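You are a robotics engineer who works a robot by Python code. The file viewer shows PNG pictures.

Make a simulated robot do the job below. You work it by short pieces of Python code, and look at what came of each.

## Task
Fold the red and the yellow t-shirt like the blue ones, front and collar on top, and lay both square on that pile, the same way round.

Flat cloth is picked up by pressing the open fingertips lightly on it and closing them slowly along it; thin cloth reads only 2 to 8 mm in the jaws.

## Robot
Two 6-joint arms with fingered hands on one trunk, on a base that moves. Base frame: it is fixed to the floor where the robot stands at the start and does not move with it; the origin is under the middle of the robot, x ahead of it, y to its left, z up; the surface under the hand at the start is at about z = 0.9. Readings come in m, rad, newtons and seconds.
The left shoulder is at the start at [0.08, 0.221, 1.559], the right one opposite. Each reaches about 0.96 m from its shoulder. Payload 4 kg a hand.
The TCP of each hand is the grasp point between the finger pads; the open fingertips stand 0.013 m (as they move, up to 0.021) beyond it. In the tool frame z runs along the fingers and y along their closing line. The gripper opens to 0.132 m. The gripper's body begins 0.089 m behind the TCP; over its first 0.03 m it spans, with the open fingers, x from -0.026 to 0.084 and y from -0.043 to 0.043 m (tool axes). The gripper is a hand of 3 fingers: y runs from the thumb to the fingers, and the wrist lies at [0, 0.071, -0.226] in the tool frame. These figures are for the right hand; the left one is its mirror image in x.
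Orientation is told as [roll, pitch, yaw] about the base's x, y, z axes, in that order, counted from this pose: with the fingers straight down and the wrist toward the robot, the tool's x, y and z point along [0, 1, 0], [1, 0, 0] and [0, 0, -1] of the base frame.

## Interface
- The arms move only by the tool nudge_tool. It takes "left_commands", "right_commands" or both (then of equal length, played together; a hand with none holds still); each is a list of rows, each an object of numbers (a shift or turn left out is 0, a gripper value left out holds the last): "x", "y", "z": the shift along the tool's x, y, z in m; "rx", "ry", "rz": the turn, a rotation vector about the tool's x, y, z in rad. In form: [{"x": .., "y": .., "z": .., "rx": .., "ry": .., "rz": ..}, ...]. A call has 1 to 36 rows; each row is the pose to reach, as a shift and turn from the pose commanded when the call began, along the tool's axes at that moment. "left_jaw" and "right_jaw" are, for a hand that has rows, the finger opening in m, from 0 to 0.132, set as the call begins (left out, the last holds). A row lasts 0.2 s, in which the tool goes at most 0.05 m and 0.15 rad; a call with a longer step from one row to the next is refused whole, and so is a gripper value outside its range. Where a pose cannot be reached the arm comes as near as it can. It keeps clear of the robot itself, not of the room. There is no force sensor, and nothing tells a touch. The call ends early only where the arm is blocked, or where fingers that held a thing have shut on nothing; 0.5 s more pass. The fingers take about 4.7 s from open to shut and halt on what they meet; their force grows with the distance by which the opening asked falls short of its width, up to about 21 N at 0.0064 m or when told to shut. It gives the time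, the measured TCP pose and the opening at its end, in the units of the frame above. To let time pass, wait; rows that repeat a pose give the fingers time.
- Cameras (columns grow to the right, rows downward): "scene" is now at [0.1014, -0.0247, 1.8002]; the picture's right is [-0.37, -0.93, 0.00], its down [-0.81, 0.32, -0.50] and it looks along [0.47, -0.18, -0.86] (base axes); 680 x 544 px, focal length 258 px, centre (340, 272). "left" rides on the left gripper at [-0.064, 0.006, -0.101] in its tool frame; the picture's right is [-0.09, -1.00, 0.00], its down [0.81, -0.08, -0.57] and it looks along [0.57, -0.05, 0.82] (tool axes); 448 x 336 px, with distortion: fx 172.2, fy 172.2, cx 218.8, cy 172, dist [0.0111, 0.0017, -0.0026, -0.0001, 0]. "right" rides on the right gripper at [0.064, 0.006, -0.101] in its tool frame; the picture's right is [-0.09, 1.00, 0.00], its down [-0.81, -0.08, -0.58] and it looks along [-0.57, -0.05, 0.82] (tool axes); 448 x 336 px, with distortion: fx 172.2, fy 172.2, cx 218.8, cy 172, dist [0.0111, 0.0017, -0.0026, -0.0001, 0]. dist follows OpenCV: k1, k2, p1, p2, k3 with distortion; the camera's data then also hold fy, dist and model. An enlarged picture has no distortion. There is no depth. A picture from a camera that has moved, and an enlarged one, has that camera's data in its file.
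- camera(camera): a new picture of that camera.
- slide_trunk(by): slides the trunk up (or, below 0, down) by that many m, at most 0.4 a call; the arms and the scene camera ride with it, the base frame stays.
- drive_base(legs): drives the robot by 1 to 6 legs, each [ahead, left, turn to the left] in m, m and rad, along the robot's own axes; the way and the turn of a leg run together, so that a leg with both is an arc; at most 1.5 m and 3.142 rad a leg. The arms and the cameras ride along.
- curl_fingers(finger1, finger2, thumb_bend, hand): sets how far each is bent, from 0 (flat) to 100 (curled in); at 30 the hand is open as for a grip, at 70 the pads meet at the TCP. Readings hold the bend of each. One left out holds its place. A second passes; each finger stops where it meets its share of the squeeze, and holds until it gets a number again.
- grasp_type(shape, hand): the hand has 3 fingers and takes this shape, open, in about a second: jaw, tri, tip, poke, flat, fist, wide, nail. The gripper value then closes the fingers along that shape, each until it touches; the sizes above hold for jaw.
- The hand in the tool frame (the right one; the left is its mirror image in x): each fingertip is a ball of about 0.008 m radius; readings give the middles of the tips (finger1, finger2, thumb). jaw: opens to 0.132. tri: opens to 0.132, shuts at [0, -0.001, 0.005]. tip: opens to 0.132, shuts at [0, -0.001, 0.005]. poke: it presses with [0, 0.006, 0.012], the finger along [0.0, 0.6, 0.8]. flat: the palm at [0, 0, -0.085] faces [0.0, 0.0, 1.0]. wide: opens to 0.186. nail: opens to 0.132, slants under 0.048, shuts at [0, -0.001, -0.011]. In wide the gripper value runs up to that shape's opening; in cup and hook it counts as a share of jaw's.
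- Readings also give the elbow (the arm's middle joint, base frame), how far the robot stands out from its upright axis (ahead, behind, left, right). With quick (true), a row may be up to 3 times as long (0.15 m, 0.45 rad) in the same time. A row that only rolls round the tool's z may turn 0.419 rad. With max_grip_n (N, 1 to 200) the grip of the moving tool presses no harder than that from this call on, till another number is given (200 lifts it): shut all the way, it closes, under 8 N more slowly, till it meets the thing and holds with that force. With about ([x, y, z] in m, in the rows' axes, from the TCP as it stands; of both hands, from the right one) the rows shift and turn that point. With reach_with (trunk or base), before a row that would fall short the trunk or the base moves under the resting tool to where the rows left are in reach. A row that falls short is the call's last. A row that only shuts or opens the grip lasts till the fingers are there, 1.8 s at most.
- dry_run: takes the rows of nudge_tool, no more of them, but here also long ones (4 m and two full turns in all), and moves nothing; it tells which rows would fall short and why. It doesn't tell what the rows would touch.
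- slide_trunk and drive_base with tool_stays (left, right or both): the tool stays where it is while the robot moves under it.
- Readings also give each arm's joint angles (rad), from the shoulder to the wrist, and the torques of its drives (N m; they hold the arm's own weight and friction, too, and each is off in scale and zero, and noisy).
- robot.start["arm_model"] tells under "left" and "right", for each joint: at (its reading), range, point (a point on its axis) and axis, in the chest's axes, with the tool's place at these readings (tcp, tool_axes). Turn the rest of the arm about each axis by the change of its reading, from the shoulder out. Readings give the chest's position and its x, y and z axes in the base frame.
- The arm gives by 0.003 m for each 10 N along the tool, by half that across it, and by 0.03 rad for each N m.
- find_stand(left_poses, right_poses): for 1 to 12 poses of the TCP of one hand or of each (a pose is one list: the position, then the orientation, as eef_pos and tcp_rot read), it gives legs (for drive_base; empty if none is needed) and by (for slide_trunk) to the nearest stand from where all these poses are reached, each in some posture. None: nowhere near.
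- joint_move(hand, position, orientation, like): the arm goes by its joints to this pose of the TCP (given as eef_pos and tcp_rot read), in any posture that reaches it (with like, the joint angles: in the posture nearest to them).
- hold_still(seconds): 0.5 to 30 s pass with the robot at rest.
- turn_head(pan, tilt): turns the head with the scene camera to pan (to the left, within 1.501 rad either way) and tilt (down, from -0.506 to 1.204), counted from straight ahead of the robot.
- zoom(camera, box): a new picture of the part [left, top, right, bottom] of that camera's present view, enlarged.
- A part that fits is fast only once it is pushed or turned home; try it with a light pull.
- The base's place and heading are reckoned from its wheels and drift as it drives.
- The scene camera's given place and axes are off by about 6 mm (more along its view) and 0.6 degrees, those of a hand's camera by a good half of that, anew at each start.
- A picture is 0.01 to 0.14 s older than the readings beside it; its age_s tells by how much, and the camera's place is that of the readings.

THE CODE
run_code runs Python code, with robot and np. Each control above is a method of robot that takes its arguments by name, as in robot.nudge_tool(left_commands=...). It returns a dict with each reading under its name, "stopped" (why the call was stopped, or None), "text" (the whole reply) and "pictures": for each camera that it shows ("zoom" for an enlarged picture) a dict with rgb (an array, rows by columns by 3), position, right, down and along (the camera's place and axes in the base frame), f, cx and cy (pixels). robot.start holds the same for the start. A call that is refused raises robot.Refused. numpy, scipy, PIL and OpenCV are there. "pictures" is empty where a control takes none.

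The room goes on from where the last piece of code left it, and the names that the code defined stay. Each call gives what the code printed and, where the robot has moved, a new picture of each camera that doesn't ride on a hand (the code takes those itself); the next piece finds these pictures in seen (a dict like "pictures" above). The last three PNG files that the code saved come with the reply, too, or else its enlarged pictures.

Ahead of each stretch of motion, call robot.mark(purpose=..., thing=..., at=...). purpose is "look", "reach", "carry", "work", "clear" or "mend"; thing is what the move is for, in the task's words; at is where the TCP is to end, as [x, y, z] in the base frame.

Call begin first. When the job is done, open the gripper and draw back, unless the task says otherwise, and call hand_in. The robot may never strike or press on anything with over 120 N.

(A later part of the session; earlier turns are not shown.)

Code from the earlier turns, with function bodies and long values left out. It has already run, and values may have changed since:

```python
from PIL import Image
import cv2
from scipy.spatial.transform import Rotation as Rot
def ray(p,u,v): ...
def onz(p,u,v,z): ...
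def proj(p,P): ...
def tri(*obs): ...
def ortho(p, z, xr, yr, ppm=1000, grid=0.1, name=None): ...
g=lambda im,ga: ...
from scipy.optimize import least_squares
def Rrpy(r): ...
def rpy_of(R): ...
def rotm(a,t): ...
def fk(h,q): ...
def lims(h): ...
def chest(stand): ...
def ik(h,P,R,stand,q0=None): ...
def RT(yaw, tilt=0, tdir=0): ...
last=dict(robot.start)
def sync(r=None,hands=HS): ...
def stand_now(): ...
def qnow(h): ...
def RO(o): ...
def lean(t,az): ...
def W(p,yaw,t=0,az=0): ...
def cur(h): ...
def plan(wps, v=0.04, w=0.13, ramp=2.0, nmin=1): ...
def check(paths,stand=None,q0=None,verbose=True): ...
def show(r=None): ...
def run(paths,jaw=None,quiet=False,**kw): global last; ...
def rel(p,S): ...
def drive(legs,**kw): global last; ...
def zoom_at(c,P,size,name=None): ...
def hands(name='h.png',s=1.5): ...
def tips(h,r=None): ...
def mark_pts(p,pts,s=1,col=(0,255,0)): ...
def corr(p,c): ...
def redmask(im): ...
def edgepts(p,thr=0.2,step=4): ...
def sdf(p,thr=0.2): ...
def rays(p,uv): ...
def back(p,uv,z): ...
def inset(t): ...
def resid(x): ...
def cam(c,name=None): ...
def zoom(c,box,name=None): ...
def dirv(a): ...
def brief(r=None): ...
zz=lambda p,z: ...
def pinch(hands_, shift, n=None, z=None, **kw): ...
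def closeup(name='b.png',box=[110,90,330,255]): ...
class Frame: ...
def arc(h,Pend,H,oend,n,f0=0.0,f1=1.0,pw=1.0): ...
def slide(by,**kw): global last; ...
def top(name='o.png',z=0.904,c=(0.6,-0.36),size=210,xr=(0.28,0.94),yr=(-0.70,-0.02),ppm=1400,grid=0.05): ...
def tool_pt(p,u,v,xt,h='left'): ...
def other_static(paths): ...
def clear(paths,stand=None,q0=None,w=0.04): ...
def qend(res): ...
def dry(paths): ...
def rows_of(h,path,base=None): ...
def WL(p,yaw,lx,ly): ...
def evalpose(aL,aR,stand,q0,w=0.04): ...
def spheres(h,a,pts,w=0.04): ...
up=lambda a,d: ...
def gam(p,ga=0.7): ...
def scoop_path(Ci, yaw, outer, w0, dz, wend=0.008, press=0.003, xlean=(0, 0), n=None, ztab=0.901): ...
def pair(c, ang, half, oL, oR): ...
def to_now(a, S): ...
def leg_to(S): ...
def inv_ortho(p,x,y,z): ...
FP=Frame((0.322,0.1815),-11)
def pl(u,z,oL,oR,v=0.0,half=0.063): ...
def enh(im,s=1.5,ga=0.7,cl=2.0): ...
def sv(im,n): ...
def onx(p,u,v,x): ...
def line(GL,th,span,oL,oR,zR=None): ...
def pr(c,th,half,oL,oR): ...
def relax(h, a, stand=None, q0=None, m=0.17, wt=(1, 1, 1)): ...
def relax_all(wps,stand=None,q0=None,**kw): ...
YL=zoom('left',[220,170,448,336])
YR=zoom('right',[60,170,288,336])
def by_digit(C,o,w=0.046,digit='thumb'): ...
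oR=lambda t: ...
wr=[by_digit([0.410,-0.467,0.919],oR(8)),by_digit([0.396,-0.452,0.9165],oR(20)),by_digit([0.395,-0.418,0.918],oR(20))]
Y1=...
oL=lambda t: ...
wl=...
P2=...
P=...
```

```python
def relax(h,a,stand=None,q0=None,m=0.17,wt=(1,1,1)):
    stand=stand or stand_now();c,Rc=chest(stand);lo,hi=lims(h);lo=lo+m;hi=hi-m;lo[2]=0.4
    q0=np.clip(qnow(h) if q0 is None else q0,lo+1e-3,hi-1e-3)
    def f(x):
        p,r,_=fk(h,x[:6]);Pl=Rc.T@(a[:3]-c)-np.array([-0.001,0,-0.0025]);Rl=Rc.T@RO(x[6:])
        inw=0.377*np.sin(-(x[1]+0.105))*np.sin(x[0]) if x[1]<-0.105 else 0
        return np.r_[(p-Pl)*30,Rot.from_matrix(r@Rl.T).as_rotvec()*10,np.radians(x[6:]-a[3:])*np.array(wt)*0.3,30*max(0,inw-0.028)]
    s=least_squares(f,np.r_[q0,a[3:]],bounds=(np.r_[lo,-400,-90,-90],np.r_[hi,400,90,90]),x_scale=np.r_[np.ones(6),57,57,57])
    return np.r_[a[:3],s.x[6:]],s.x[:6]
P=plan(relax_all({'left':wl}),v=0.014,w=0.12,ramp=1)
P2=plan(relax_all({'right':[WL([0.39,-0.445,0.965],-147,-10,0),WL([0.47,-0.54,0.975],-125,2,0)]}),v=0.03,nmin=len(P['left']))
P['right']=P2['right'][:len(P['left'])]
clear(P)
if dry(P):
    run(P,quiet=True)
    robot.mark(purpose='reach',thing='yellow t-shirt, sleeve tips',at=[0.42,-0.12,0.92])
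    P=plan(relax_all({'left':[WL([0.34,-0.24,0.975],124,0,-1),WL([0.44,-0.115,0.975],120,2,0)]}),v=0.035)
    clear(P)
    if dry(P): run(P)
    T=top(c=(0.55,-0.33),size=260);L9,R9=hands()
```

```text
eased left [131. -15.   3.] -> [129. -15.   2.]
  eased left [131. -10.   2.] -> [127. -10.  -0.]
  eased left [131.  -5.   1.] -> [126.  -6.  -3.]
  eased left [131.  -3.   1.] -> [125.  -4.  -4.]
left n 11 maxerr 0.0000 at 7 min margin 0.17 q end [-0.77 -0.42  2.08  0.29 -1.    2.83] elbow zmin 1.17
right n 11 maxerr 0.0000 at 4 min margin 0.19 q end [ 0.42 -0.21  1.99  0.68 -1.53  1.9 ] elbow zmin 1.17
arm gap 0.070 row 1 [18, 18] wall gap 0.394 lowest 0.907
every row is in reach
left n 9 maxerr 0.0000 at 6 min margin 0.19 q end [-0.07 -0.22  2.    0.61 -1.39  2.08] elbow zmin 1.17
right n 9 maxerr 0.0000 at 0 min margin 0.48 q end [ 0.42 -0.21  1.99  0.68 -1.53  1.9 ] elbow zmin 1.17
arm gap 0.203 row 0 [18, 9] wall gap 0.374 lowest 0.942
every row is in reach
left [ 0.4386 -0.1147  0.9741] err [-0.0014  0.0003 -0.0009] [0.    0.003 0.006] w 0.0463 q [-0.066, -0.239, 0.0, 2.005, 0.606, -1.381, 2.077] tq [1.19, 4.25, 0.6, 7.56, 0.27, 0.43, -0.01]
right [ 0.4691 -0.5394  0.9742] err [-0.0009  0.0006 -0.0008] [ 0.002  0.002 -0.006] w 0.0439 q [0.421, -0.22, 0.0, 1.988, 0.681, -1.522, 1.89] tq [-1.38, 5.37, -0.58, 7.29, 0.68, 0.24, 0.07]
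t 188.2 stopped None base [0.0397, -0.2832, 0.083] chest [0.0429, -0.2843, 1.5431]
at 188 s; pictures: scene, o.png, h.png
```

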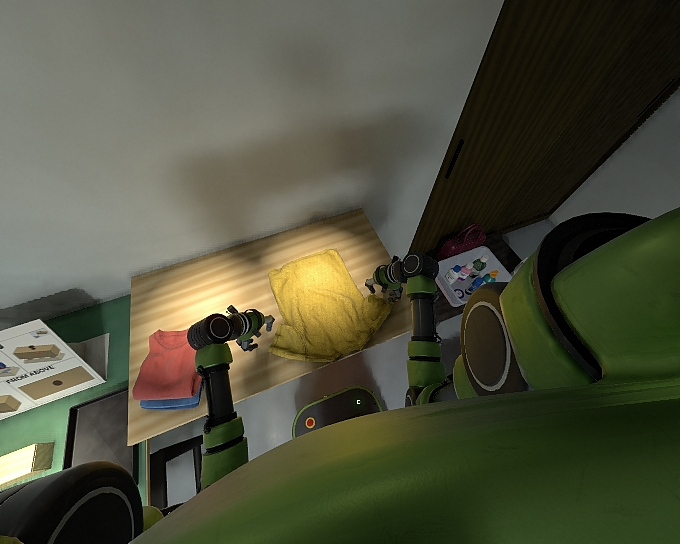

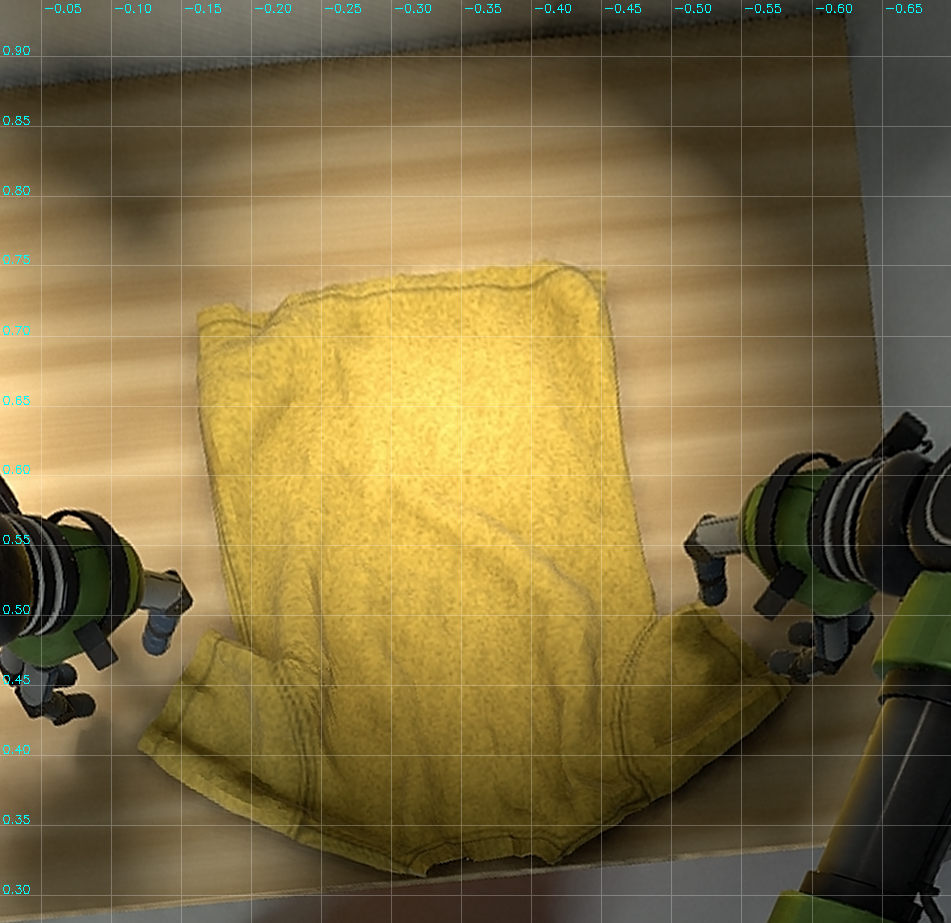

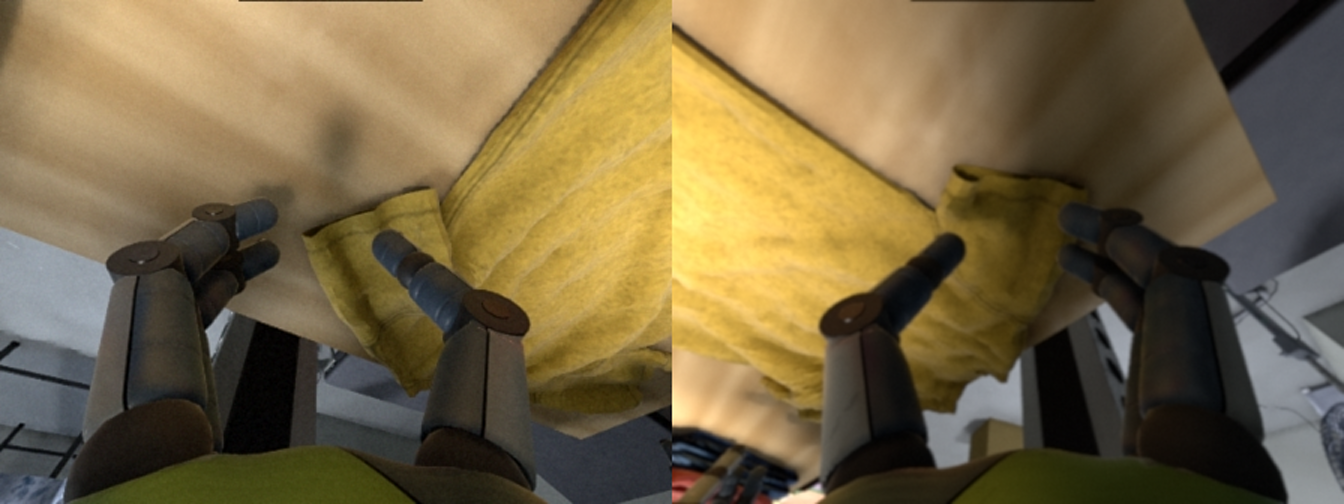

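```python
FY=Frame((0.738,-0.307),186.5)
def seed(h,a,stand):
    best=None
    sg=1 if a[3]>0 else -1
    for q1 in (-0.6,0,0.6):
        for q7 in (1.0,2.2):
            q0=np.array([q1,0.2,1.4,0.6*sg*(1 if h=='left' else -1),-1.4,q7*sg*(1 if h=='left' else -1)])
            b,q=relax(h,a,stand,q0);e=np.abs(b[3:]-a[3:]).sum()+1000*ik(h,b[:3],RO(b[3:]),stand,q)[1]
            if q[4]<0 and (best is None or e<best[0]):best=(e,b,q)
            if best is not None and best[0]<1:return best
    return best
def ev(aL,aR,st):
    l=seed('left',aL,st);r=seed('right',aR,st)
    return '%s | L%s R%s'%(evalpose(l[1],r[1],st,{'left':l[2],'right':r[2]},0.02),(l[1]-aL)[3:].round(),(r[1]-aR)[3:].round())
LF={'start':(np.r_[FY.w(0.29,0.225,0.915),100,0,0],np.r_[FY.w(0.025,0.14,0.915),-92,3,-2]),
    'end':(np.r_[FY.w(0.29,-0.005,0.935),97,12,28],np.r_[FY.w(0.025,0.075,0.928),-92,8,32])}
RF={'start':(np.r_[FY.w(0.025,-0.14,0.915),104,3,2],np.r_[FY.w(0.29,-0.225,0.915),-90,0,0]),
    'end':(np.r_[FY.w(0.025,-0.075,0.928),104,12,-32],np.r_[FY.w(0.29,0.005,0.935),-85,16,-28])}
for st in [stand_now(),(0.04,-0.283,0.083,1.48),(0.08,-0.32,0.083,1.53),(0.12,-0.30,0.083,1.54),(0.10,-0.24,0.083,1.50)]:
    print(np.round(st,3))
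    for n,F in (('LF',LF),('RF',RF)):
        for k,(a,b) in F.items(): print('  ',n,k,ev(a,b,st))
```

```text
[ 0.04  -0.283  0.083  1.543]
   LF start gap 0.143 [20, 22] L e0.000 m0.49 R e0.000 m0.36 | L[ 0. -0. -0.] R[-1.  3.  1.]
   LF end gap -0.006 [16, 8] L e0.000 m0.55 R e0.000 m0.45 | L[ 0.  0. -0.] R[-0.  0. -0.]
   RF start gap 0.114 [18, 20] L e0.012 m0.18 R e0.000 m0.17 | L[  9.  33. -11.] R[-0.  0. -0.]
   RF end gap 0.029 [10, 16] L e0.000 m0.36 R e0.000 m0.62 | L[4. 9. 9.] R[ 0. -0. -0.]
[ 0.04  -0.283  0.083  1.48 ]
   LF start gap 0.148 [20, 22] L e0.000 m0.35 R e0.000 m0.73 | L[-0. -0. -0.] R[-0.  0.  0.]
   LF end gap -0.038 [16, 8] L e0.000 m0.53 R e0.000 m0.72 | L[-0. -0.  0.] R[-0.  0. -0.]
   RF start gap 0.142 [22, 20] L e0.000 m0.36 R e0.000 m0.17 | L[ 4. 15. -6.] R[-5.  6. -4.]
   RF end gap 0.043 [8, 16] L e0.000 m0.54 R e0.000 m0.44 | L[0. 0. 0.] R[ 0. -0. -0.]
[ 0.08  -0.32   0.083  1.53 ]
   LF start gap 0.148 [20, 22] L e0.000 m0.39 R e0.000 m0.61 | L[-0. -0. -0.] R[-0.  0.  0.]
   LF end gap -0.015 [16, 8] L e0.000 m0.54 R e0.000 m0.83 | L[-0. -0.  0.] R[-0.  0. -0.]
   RF start gap 0.140 [22, 20] L e0.000 m0.36 R e0.000 m0.17 | L[ 2.  8. -3.] R[-0.  0. -0.]
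   RF end gap 0.034 [8, 16] L e0.000 m0.64 R e0.000 m0.59 | L[0. 0. 0.] R[ 0. -0. -0.]
[ 0.12  -0.3    0.083  1.54 ]
   LF start gap 0.148 [20, 22] L e0.000 m0.47 R e0.000 m0.91 | L[-0. -0. -0.] R[-0.  0.  0.]
   LF end gap -0.022 [16, 8] L e0.000 m0.42 R e0.000 m0.80 | L[-0. -0. -0.] R[-0.  0. -0.]
   RF start gap 0.145 [22, 20] L e0.000 m0.36 R e0.000 m0.17 | L[ 1.  2. -1.] R[-1. -1. -2.]
   RF end gap 0.045 [8, 16] L e0.000 m0.83 R e0.000 m0.63 | L[0. 0. 0.] R[ 0. -0. -0.]
[ 0.1   -0.24   0.083  1.5  ]
   LF start gap 0.148 [20, 22] L e0.000 m0.52 R e0.000 m0.74 | L[-0. -0.  0.] R[-0.  0.  0.]
   LF end gap -0.053 [16, 7] L e0.000 m0.39 R e0.000 m0.64 | L[-0. -0.  0.] R[0. 0. 0.]
   RF start gap 0.141 [22, 20] L e0.000 m0.36 R e0.000 m0.17 | L[ 2.  9. -5.] R[ -8.   3. -10.]
   RF end gap 0.066 [9, 16] L e0.000 m0.80 R e0.000 m0.46 | L[0. 0. 0.] R[ 0. -0. -0.]
at 188 s; pictures: none, as the robot has not moved
```

```python
print('LF',LF);print('RF',RF)
p=top()
s=cam('scene');Image.fromarray(cv2.resize(s['rgb'],None,fx=1.6,fy=1.6,interpolation=cv2.INTER_CUBIC)).save('s.png')
hands()
```

```text
LF {'start': (array([  0.4244,  -0.1163,   0.915 , 100.    ,   0.    ,   0.    ]), array([  0.6973,  -0.1707,   0.915 , -92.    ,   3.    ,  -2.    ])), 'end': (array([ 0.4504, -0.3448,  0.935 , 97.    , 12.    , 28.    ]), array([  0.7047,  -0.2353,   0.928 , -92.    ,   8.    ,  32.    ]))}
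RF {'start': (array([  0.729 ,  -0.4489,   0.915 , 104.    ,   3.    ,   2.    ]), array([  0.4753,  -0.5634,   0.915 , -90.    ,   0.    ,   0.    ])), 'end': (array([  0.7217,  -0.3843,   0.928 , 104.    ,  12.    , -32.    ]), array([  0.4493,  -0.3349,   0.935 , -85.    ,  16.    , -28.    ]))}
at 188 s; pictures: o.png, s.png, h.png
```

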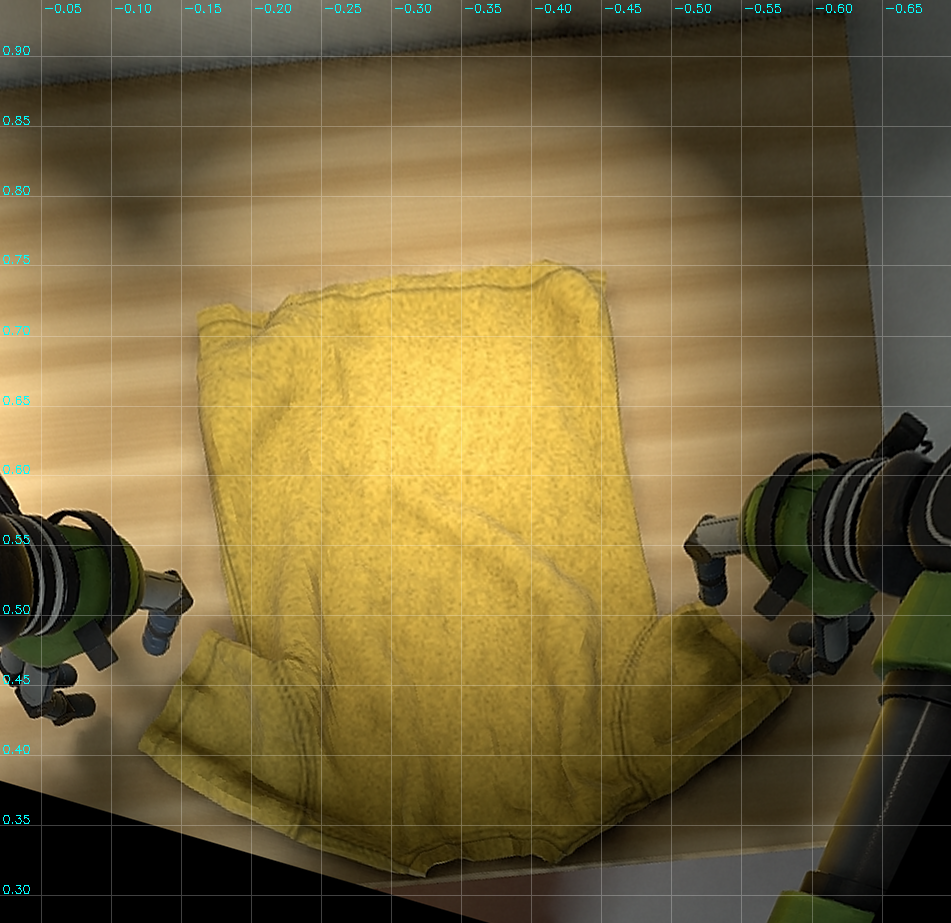

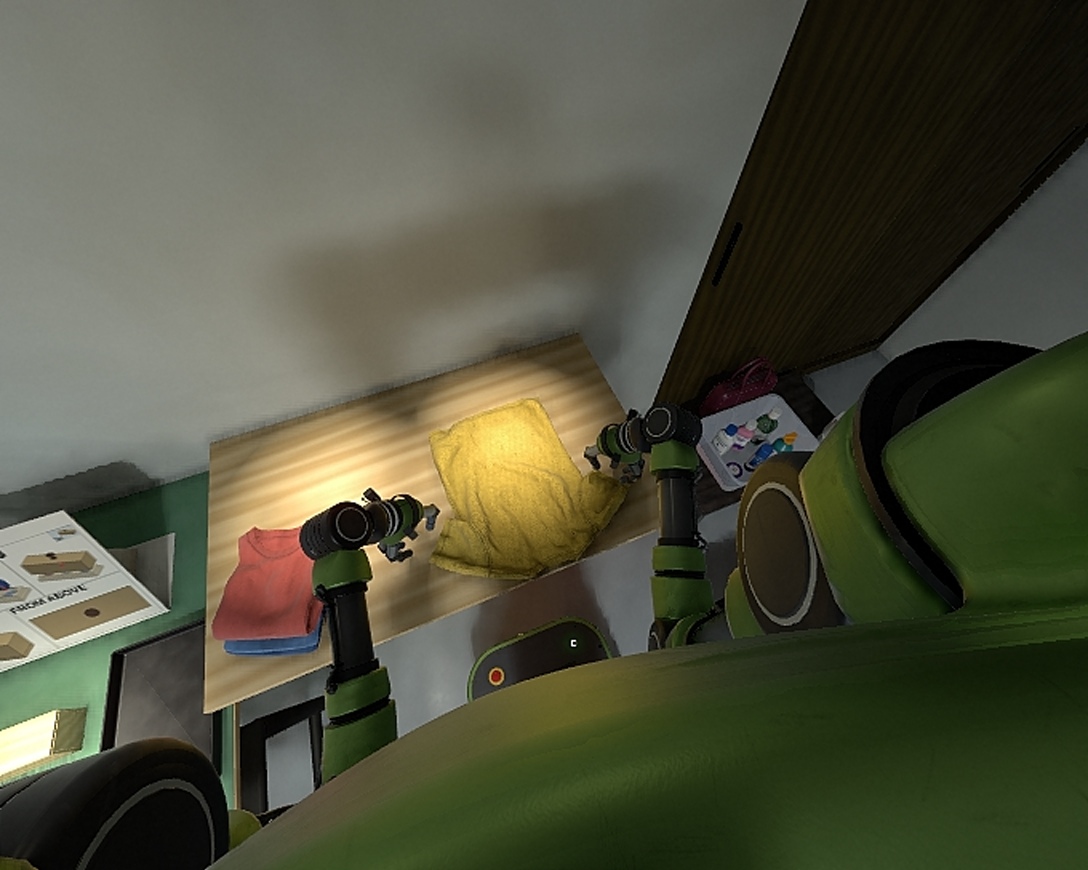

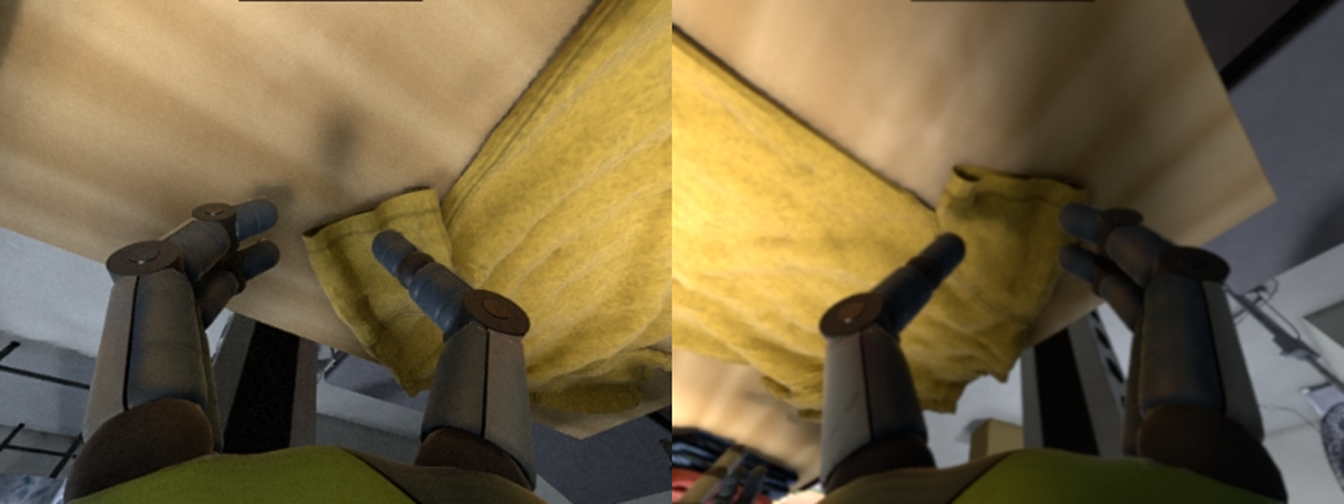

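```python
zp=zoom_at('scene',FP.w(0.1,0,0.95),140,'p.png')
zy=zoom_at('scene',[0.53,-0.35,0.903],170,'y.png')
print(last['text'])
```

```text
t: 188.2
left_eef_pos: [0.4386, -0.1147, 0.9741]
left_tcp_rot: [-0.028, 0.016, 2.1]
left_width: 0.0463
left_shape: jaw
left_bend: [56.0, 56.0, 56.0]
left_fingertips: [[-0.0121, 0.0304, 0.0037], [0.0119, 0.0307, 0.0051], [0.0002, -0.0321, 0.0042]]
left_joint angles: [-0.066, -0.239, 0.0, 2.005, 0.606, -1.381, 2.077]
left_joint torques: [1.19, 4.25, 0.6, 7.56, 0.27, 0.43, -0.01]
left_elbow: [0.051, -0.058, 1.17]
right_eef_pos: [0.4691, -0.5394, 0.9742]
right_tcp_rot: [0.026, 0.021, -2.187]
right_width: 0.0439
right_shape: jaw
right_bend: [56.0, 56.0, 57.0]
right_fingertips: [[0.0119, 0.0309, 0.0055], [-0.0125, 0.031, 0.0065], [-0.0008, -0.0314, 0.0051]]
right_joint angles: [0.421, -0.22, 0.0, 1.988, 0.681, -1.522, 1.89]
right_joint torques: [-1.38, 5.37, -0.58, 7.29, 0.68, 0.24, 0.07]
right_elbow: [0.096, -0.483, 1.169]
left joints allow a turn about the tool's z of: [0.873, -0.698]
trunk travel left (down, up): [-0.796, 0.044]
robot x, y, heading: [0.0397, -0.2832, 0.083]
stands out: [0.49, 0.29, 0.3, 0.41]
chest position: [0.0429, -0.2843, 1.5431]
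chest axes: [[0.9968, 0.0799, -0.0011], [-0.0799, 0.9968, 0.0002], [0.0011, -0.0001, 1.0]]
head pan, tilt: [-0.374, 1.042]
at 188 s; pictures: p.png, y.png
```

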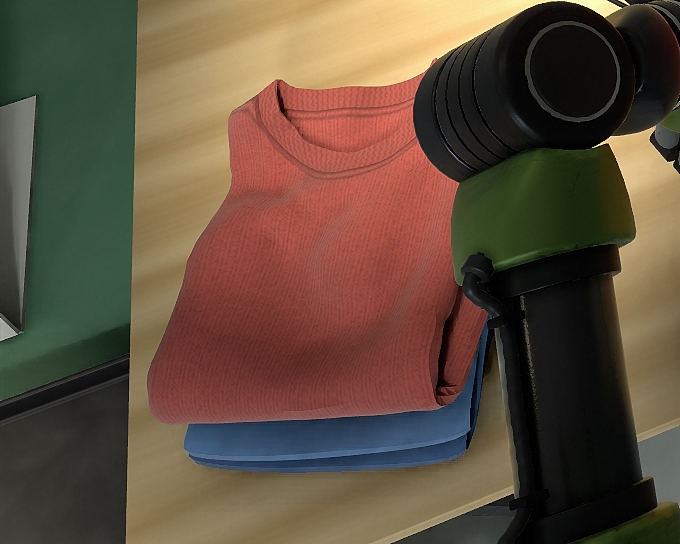

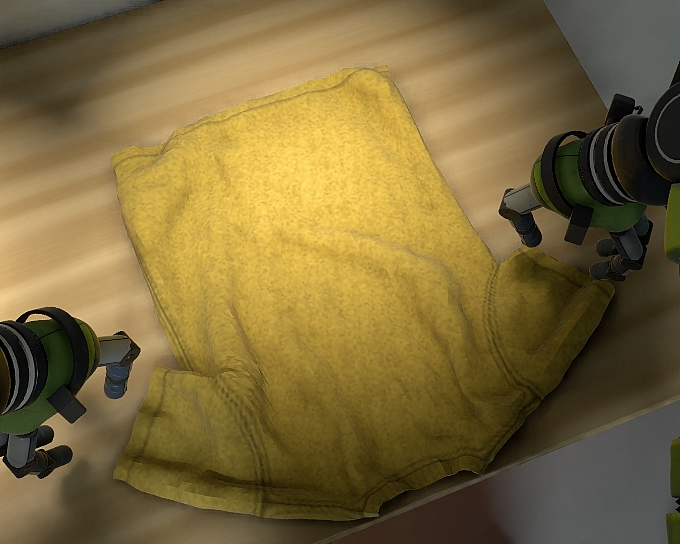

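```python
for st in [(0.0397,-0.2832,0.083,1.543),(0.0397,-0.2832,0.083,1.58)]:
    print(st, stand_now())
    for oL in [(97,12,28),(97,25,20),(97,32,18),(97,20,12),(110,25,20),(85,25,20)]:
        for oR in [(-92,8,32),(-92,0,25),(-92,0,15)]:
            aL=np.r_[LF['end'][0][:3],oL];aR=np.r_[LF['end'][1][:3],oR]
            print(oL,oR,ev(aL,aR,st))
```

```text
(0.0397, -0.2832, 0.083, 1.543) (0.0397, -0.2832, 0.083, 1.5431)
(97, 12, 28) (-92, 8, 32) gap -0.006 [16, 8] L e0.000 m0.55 R e0.000 m0.45 | L[ 0.  0. -0.] R[-0.  0. -0.]
(97, 12, 28) (-92, 0, 25) gap 0.015 [16, 8] L e0.000 m0.55 R e0.000 m0.36 | L[ 0.  0. -0.] R[-1.  1. -1.]
(97, 12, 28) (-92, 0, 15) gap 0.010 [16, 7] L e0.000 m0.55 R e0.000 m0.46 | L[ 0.  0. -0.] R[-0.  0. -0.]
(97, 25, 20) (-92, 8, 32) gap 0.043 [16, 6] L e0.000 m0.57 R e0.000 m0.45 | L[ 0.  0. -0.] R[-0.  0. -0.]
(97, 25, 20) (-92, 0, 25) gap 0.060 [16, 6] L e0.000 m0.57 R e0.000 m0.36 | L[ 0.  0. -0.] R[-1.  1. -1.]
(97, 25, 20) (-92, 0, 15) gap 0.050 [16, 6] L e0.000 m0.57 R e0.000 m0.46 | L[ 0.  0. -0.] R[-0.  0. -0.]
(97, 32, 18) (-92, 8, 32) gap 0.067 [16, 6] L e0.000 m0.53 R e0.000 m0.45 | L[ 0.  0. -0.] R[-0.  0. -0.]
(97, 32, 18) (-92, 0, 25) gap 0.086 [16, 6] L e0.000 m0.53 R e0.000 m0.36 | L[ 0.  0. -0.] R[-1.  1. -1.]
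(97, 32, 18) (-92, 0, 15) gap 0.075 [16, 6] L e0.000 m0.53 R e0.000 m0.46 | L[ 0.  0. -0.] R[-0.  0. -0.]
(97, 20, 12) (-92, 8, 32) gap 0.057 [16, 6] L e0.000 m0.68 R e0.000 m0.45 | L[ 0.  0. -0.] R[-0.  0. -0.]
(97, 20, 12) (-92, 0, 25) gap 0.068 [16, 6] L e0.000 m0.68 R e0.000 m0.36 | L[ 0.  0. -0.] R[-1.  1. -1.]
(97, 20, 12) (-92, 0, 15) gap 0.056 [16, 6] L e0.000 m0.68 R e0.000 m0.46 | L[ 0.  0. -0.] R[-0.  0. -0.]
(110, 25, 20) (-92, 8, 32) gap 0.051 [16, 6] L e0.000 m0.27 R e0.000 m0.45 | L[-0.  0. -0.] R[-0.  0. -0.]
(110, 25, 20) (-92, 0, 25) gap 0.071 [16, 6] L e0.000 m0.27 R e0.000 m0.36 | L[-0.  0. -0.] R[-1.  1. -1.]
(110, 25, 20) (-92, 0, 15) gap 0.061 [16, 6] L e0.000 m0.27 R e0.000 m0.46 | L[-0.  0. -0.] R[-0.  0. -0.]
(85, 25, 20) (-92, 8, 32) gap 0.035 [16, 6] L e0.000 m0.80 R e0.000 m0.45 | L[-0. -0.  0.] R[-0.  0. -0.]
(85, 25, 20) (-92, 0, 25) gap 0.051 [16, 6] L e0.000 m0.80 R e0.000 m0.36 | L[-0. -0.  0.] R[-1.  1. -1.]
(85, 25, 20) (-92, 0, 15) gap 0.041 [16, 6] L e0.000 m0.80 R e0.000 m0.46 | L[-0. -0.  0.] R[-0.  0. -0.]
(0.0397, -0.2832, 0.083, 1.58) (0.0397, -0.2832, 0.083, 1.5431)
(97, 12, 28) (-92, 8, 32) gap 0.005 [16, 9] L e0.000 m0.55 R e0.000 m0.36 | L[ 0.  0. -0.] R[-2.  5. -5.]
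(97, 12, 28) (-92, 0, 25) gap 0.017 [16, 9] L e0.000 m0.55 R e0.000 m0.36 | L[ 0.  0. -0.] R[-3.  8. -4.]
(97, 12, 28) (-92, 0, 15) gap 0.026 [16, 8] L e0.000 m0.55 R e0.000 m0.36 | L[ 0.  0. -0.] R[-2.  6. -2.]
(97, 25, 20) (-92, 8, 32) gap 0.060 [16, 8] L e0.000 m0.55 R e0.000 m0.36 | L[ 0.  0. -0.] R[-2.  5. -5.]
(97, 25, 20) (-92, 0, 25) gap 0.069 [16, 8] L e0.000 m0.55 R e0.000 m0.36 | L[ 0.  0. -0.] R[-3.  8. -4.]
(97, 25, 20) (-92, 0, 15) gap 0.075 [16, 8] L e0.000 m0.55 R e0.000 m0.36 | L[ 0.  0. -0.] R[-2.  6. -2.]
(97, 32, 18) (-92, 8, 32) gap 0.088 [16, 8] L e0.000 m0.50 R e0.000 m0.36 | L[-0. -0. -0.] R[-2.  5. -5.]
(97, 32, 18) (-92, 0, 25) gap 0.095 [16, 6] L e0.000 m0.50 R e0.000 m0.36 | L[-0. -0. -0.] R[-3.  8. -4.]
(97, 32, 18) (-92, 0, 15) gap 0.099 [16, 6] L e0.000 m0.50 R e0.000 m0.36 | L[-0. -0. -0.] R[-2.  6. -2.]
(97, 20, 12) (-92, 8, 32) gap 0.064 [16, 8] L e0.000 m0.69 R e0.000 m0.36 | L[ 0.  0. -0.] R[-2.  5. -5.]
(97, 20, 12) (-92, 0, 25) gap 0.069 [16, 8] L e0.000 m0.69 R e0.000 m0.36 | L[ 0.  0. -0.] R[-3.  8. -4.]
(97, 20, 12) (-92, 0, 15) gap 0.071 [16, 8] L e0.000 m0.69 R e0.000 m0.36 | L[ 0.  0. -0.] R[-2.  6. -2.]
(110, 25, 20) (-92, 8, 32) gap 0.072 [16, 8] L e0.000 m0.23 R e0.000 m0.36 | L[-0.  0. -0.] R[-2.  5. -5.]
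(110, 25, 20) (-92, 0, 25) gap 0.081 [16, 6] L e0.000 m0.23 R e0.000 m0.36 | L[-0.  0. -0.] R[-3.  8. -4.]
(110, 25, 20) (-92, 0, 15) gap 0.086 [16, 6] L e0.000 m0.23 R e0.000 m0.36 | L[-0.  0. -0.] R[-2.  6. -2.]
(85, 25, 20) (-92, 8, 32) gap 0.048 [16, 8] L e0.000 m0.80 R e0.000 m0.36 | L[ 0.  0. -0.] R[-2.  5. -5.]
(85, 25, 20) (-92, 0, 25) gap 0.056 [16, 8] L e0.000 m0.80 R e0.000 m0.36 | L[ 0.  0. -0.] R[-3.  8. -4.]
(85, 25, 20) (-92, 0, 15) gap 0.062 [16, 8] L e0.000 m0.80 R e0.000 m0.36 | L[ 0.  0. -0.] R[-2.  6. -2.]
at 188 s; pictures: none, as the robot has not moved
```

```python
aL=by_digit([0.437,-0.176,0.9078],[100,*lean(1,100)],0.046,'thumb')
aR=WL([0.452,-0.522,0.9125],-122,0,0)
P=plan({'left':[up(aL,0.022),aL],'right':[up(aR,0.022),aR]},v=0.025,w=0.1)
clear(P);print(aL)
if dry(P):
    robot.mark(purpose='reach',thing='yellow t-shirt, left sleeve',at=aL[:3].tolist())
    run(P);brief();print(tips('left'),tips('right'));closeup();top()
```

```text
left n 7 maxerr 0.0000 at 2 min margin 0.49 q end [-0.15 -0.16  1.77  0.66 -1.45  1.78] elbow zmin 1.17
right n 7 maxerr 0.0000 at 1 min margin 0.47 q end [ 0.37 -0.24  1.84  0.68 -1.42  1.79] elbow zmin 1.17
arm gap 0.266 row 5 [28, 28] wall gap 0.372 lowest 0.900
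[  0.4316  -0.1456   0.9128 100.      -0.1736   0.9848]
every row is in reach
left [ 0.4308 -0.1457  0.9153] err [-0.0008 -0.0001  0.0025] [-0.005 -0.003 -0.001] w 0.0466 q [-0.147, -0.173, 0.0, 1.778, 0.668, -1.445, 1.778] tq [1.1, 2.32, 0.61, 4.44, -0.34, 0.21, -0.08]
right [ 0.4513 -0.5214  0.9158] err [-0.0007  0.0006  0.0033] [-0.002 -0.003  0.002] w 0.0449 q [0.374, -0.25, 0.0, 1.845, 0.677, -1.421, 1.787] tq [-2.4, 2.23, -0.56, 3.2, 0.2, 0.26, 0.1]
t 190.2 stopped None base [0.0397, -0.2832, 0.083] chest [0.0411, -0.284, 1.5435]
left z 0.9153 cmd 0.9128 w 0.0466 tips [[-0.0121, 0.0304, 0.0037], [0.0119, 0.0307, 0.0051], [0.0003, -0.0312, 0.0034]] tq [1.1, 2.32, 0.61, 4.44, -0.34, 0.21, -0.08]
right z 0.9158 cmd 0.9125 w 0.0449 tips [[0.0118, 0.0309, 0.0047], [-0.0119, 0.0308, 0.0049], [0.0002, -0.0317, 0.004]] tq [-2.4, 2.23, -0.56, 3.2, 0.2, 0.26, 0.1]
[[ 0.4375 -0.1136  0.912 ]
 [ 0.4138 -0.1175  0.9105]
 [ 0.4359 -0.1764  0.9115]] [[ 0.445  -0.5539  0.9111]
 [ 0.4249 -0.5413  0.9109]
 [ 0.4682 -0.4946  0.9118]]
at 190 s; pictures: scene, b.png, o.png
```

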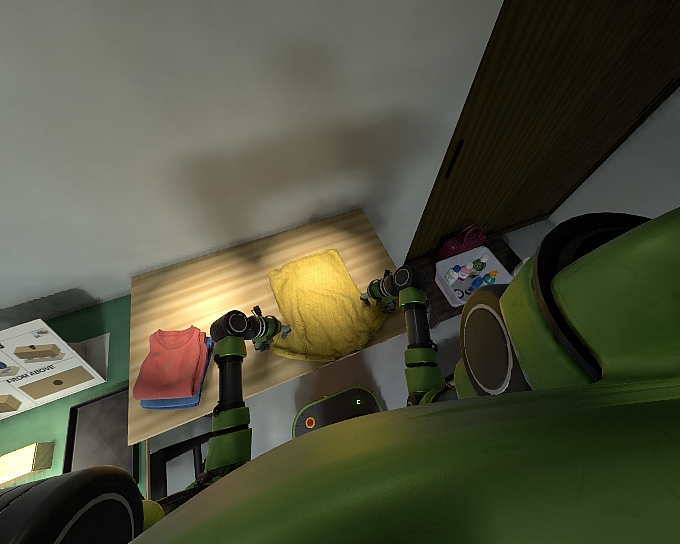

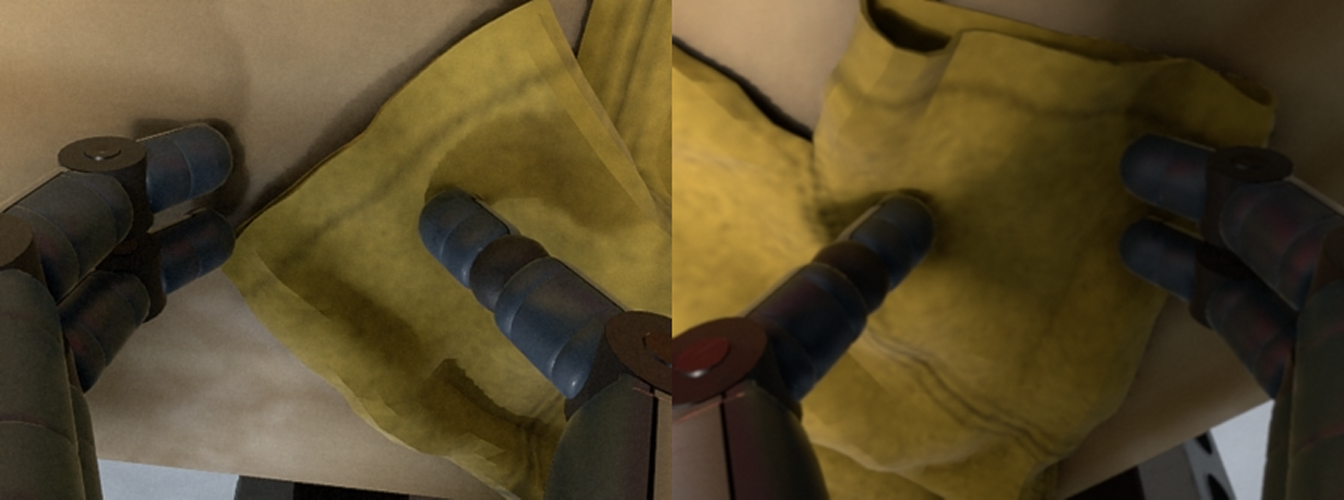

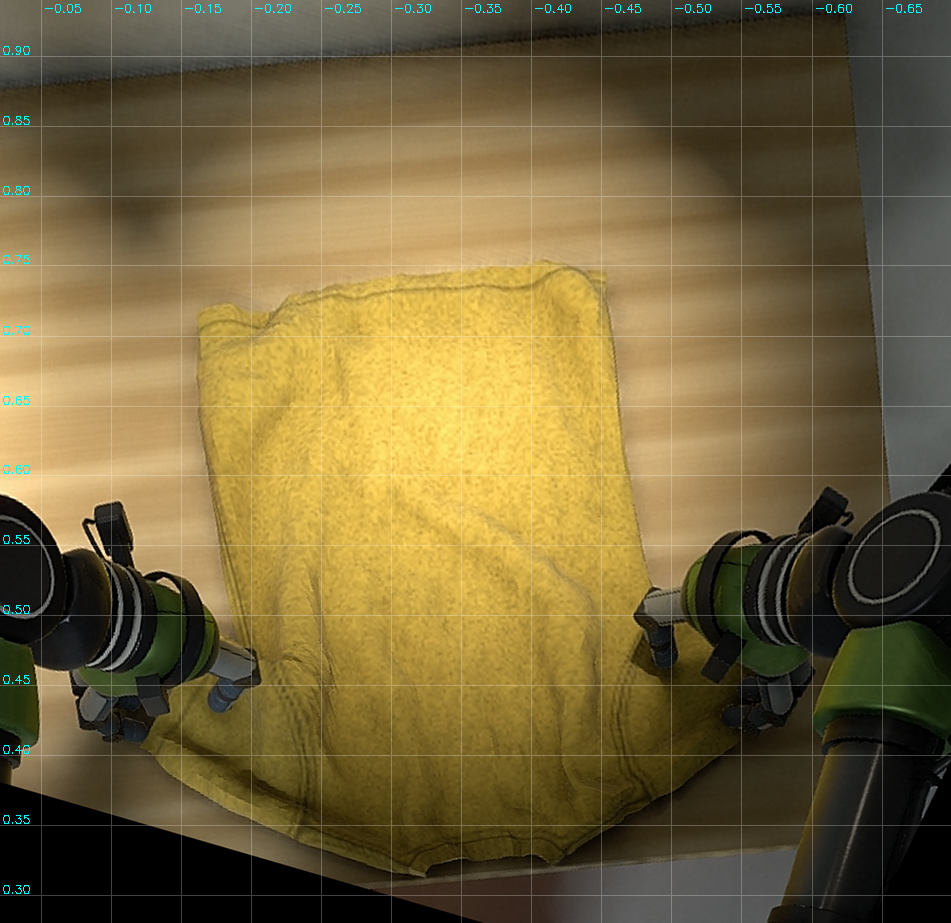

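```python
robot.mark(purpose='reach',thing='yellow t-shirt, left sleeve',at=(cur('left')[:3]+dirv(280)*0.018).tolist())
pinch(['left'],{'left':dirv(280)*0.018+[0,0,-0.0005]});brief();closeup()
```

```text
left [ 0.434  -0.1637  0.915 ] err [-0.0008 -0.0004  0.0027] [-0.001 -0.002 -0.001] w 0.0 q [-0.204, -0.159, 0.0, 1.766, 0.658, -1.412, 1.826] tq [0.78, 2.43, 0.81, 4.99, -0.47, 0.08, 0.03]
right [ 0.4513 -0.5213  0.9157] err [-0.0007  0.0007  0.0032] [-0.004 -0.003  0.002] w 0.0458 q [0.372, -0.25, 0.0, 1.847, 0.675, -1.419, 1.789] tq [-1.65, 2.27, -0.8, 3.12, 0.24, 0.23, 0.04]
t 192.9 stopped None base [0.0397, -0.2832, 0.083] chest [0.0412, -0.2843, 1.5432]
left z 0.9150 cmd 0.9123 w 0.0 tips [[-0.0127, 0.0023, 0.006], [0.0113, 0.0023, 0.0059], [-0.0002, -0.0108, 0.0032]] tq [0.78, 2.43, 0.81, 4.99, -0.47, 0.08, 0.03]
right z 0.9157 cmd 0.9125 w 0.0458 tips [[0.0118, 0.0309, 0.0047], [-0.0119, 0.0308, 0.0049], [0.0002, -0.0317, 0.004]] tq [-1.65, 2.27, -0.8, 3.12, 0.24, 0.23, 0.04]
at 193 s; pictures: scene, b.png
```

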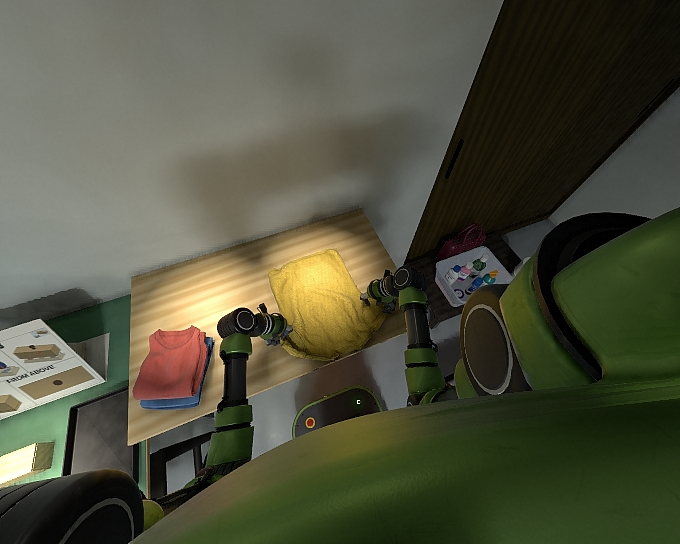

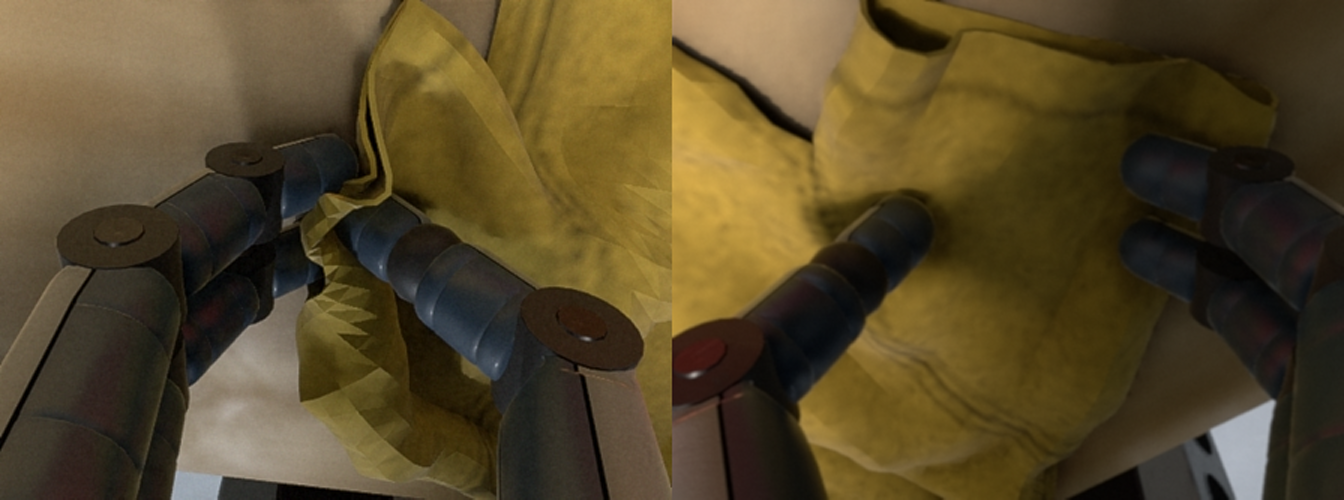

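```python
a=cur('left');b=a.copy();b[:3]+=dirv(106)*0.036+[0,0,0.011]
m=a.copy();m[:3]+=dirv(106)*0.008+[0,0,0.008]
P=plan({'left':[m,b]},v=0.012,w=0.1)
robot.mark(purpose='work',thing='yellow t-shirt, smooth it flat',at=b[:3].tolist())
run(P);brief();closeup();p=top()
```

```text
left [ 0.4234 -0.1289  0.9232] err [-0.0014 -0.0002 -0.0001] [ 0.002  0.    -0.   ] w 0.0 q [-0.099, -0.195, 0.0, 1.824, 0.665, -1.496, 1.759] tq [1.04, 4.74, 1.0, 6.86, 0.45, 0.17, 0.0]
right [ 0.4515 -0.5212  0.9156] err [-0.0005  0.0008  0.0031] [-0.004  0.     0.003] w 0.0466 q [0.372, -0.25, 0.0, 1.847, 0.675, -1.421, 1.791] tq [-1.55, 2.14, -0.69, 3.51, 0.45, 0.33, 0.01]
t 195.4 stopped None base [0.0397, -0.2832, 0.083] chest [0.0417, -0.2839, 1.5432]
left z 0.9232 cmd 0.9233 w 0.0 tips [[-0.0127, 0.0023, 0.006], [0.0113, 0.0023, 0.0059], [-0.0002, -0.0108, 0.0032]] tq [1.04, 4.74, 1.0, 6.86, 0.45, 0.17, 0.0]
right z 0.9156 cmd 0.9125 w 0.0466 tips [[0.0118, 0.0309, 0.0047], [-0.0119, 0.0308, 0.0049], [0.0002, -0.0317, 0.004]] tq [-1.55, 2.14, -0.69, 3.51, 0.45, 0.33, 0.01]
at 195 s; pictures: scene, b.png, o.png
```

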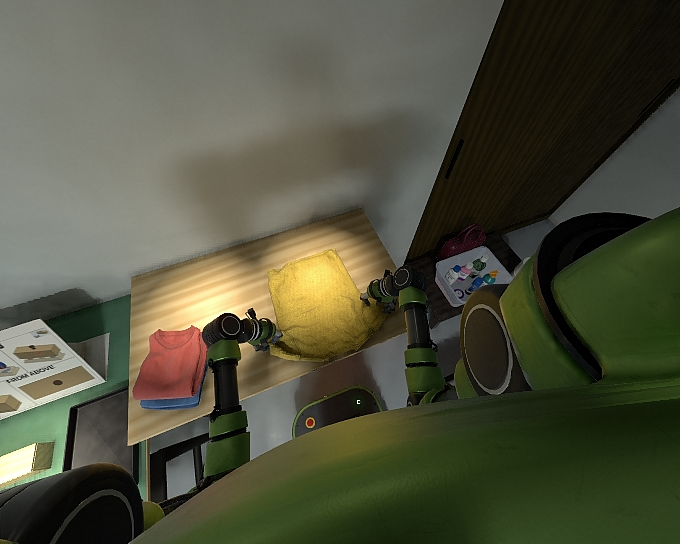

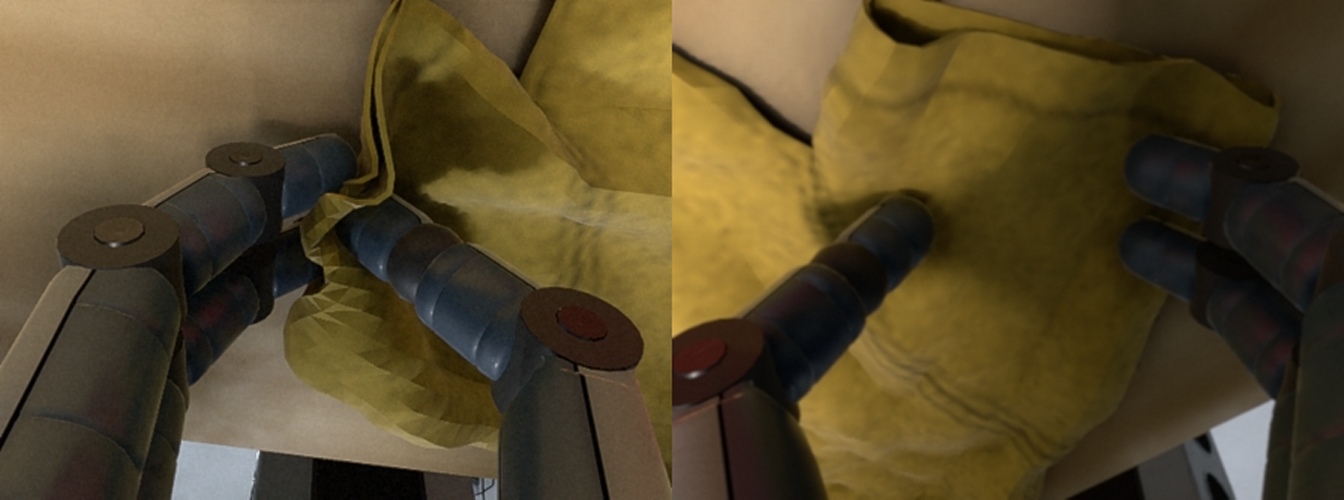

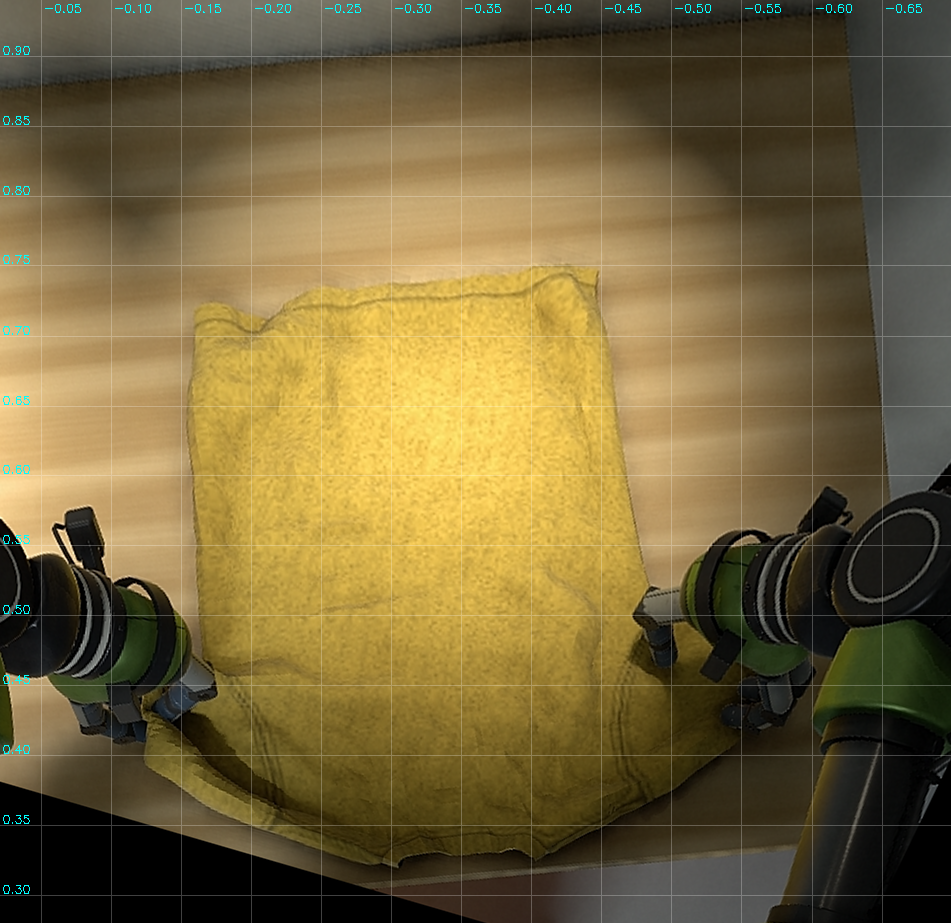

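```python
FY=Frame((0.735,-0.301),186.5)
print(FY.w(0,0.1,0),FY.l([0.722,-0.16,0]),FY.l([0.747,-0.448,0]),FY.l([0.55,-0.161,0]),FY.l([0.55,-0.478,0]),FY.l([0.347,-0.216,0]),FY.l([0.368,-0.478,0]),FY.l(cur('left')[:3]))
aR=by_digit([0.693,-0.149,0.909],[-90,2,-2],0.044,'thumb')
a=cur('right')
wp=[up(a,0.03)+[0.004,0.004,0,0,0,0],WL([0.56,-0.36,0.985],-106,2,0),up(aR,0.04)]
P=plan({'right':wp},v=0.04,w=0.12)
clear(P);print(aR)
if dry(P):
    robot.mark(purpose='reach',thing='yellow t-shirt, left hem corner',at=aR[:3].tolist())
    run(P);brief();hands();p=top()
```

```text
[ 0.7237 -0.2016  0.    ] [-0.003   0.1416] [ 0.0047 -0.1474] [0.168 0.16 ] [ 0.2038 -0.1549] [0.3759 0.1284] [ 0.3847 -0.1343] [0.2887 0.2063]
left n 14 maxerr 0.0000 at 0 min margin 0.50 q end [-0.1  -0.18  1.82  0.67 -1.5   1.76] elbow zmin 1.17
right n 14 maxerr 0.0000 at 5 min margin 0.52 q end [-0.36  0.73  0.65  0.65 -1.12  1.78] elbow zmin 1.17
arm gap 0.145 row 11 [20, 22] wall gap 0.120 lowest 0.910
[  0.6928  -0.1788   0.9145 -90.       2.      -2.    ]
every row is in reach
left [ 0.4243 -0.1283  0.9227] err [-0.0005  0.0004 -0.0006] [ 0.001  0.002 -0.   ] w 0.0 q [-0.099, -0.197, 0.0, 1.829, 0.665, -1.496, 1.759] tq [0.27, 4.39, 1.16, 7.01, 0.37, 0.29, 0.02]
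right [ 0.6924 -0.1785  0.9541] err [-0.0004  0.0003 -0.0004] [-0.002 -0.005 -0.001] w 0.0456 q [-0.361, 0.695, 0.0, 0.705, 0.641, -1.134, 1.798] tq [-1.18, 21.99, -1.06, 7.14, 0.67, 0.22, 0.02]
t 199.7 stopped None base [0.0397, -0.2832, 0.083] chest [0.0447, -0.2832, 1.5431]
left z 0.9227 cmd 0.9233 w 0.0 tips [[-0.0127, 0.0023, 0.006], [0.0113, 0.0023, 0.0059], [-0.0002, -0.0108, 0.0032]] tq [0.27, 4.39, 1.16, 7.01, 0.37, 0.29, 0.02]
right z 0.9541 cmd 0.9545 w 0.0456 tips [[0.0118, 0.0309, 0.0047], [-0.0119, 0.0308, 0.0049], [0.0002, -0.0317, 0.004]] tq [-1.18, 21.99, -1.06, 7.14, 0.67, 0.22, 0.02]
at 200 s; pictures: scene, h.png, o.png
```

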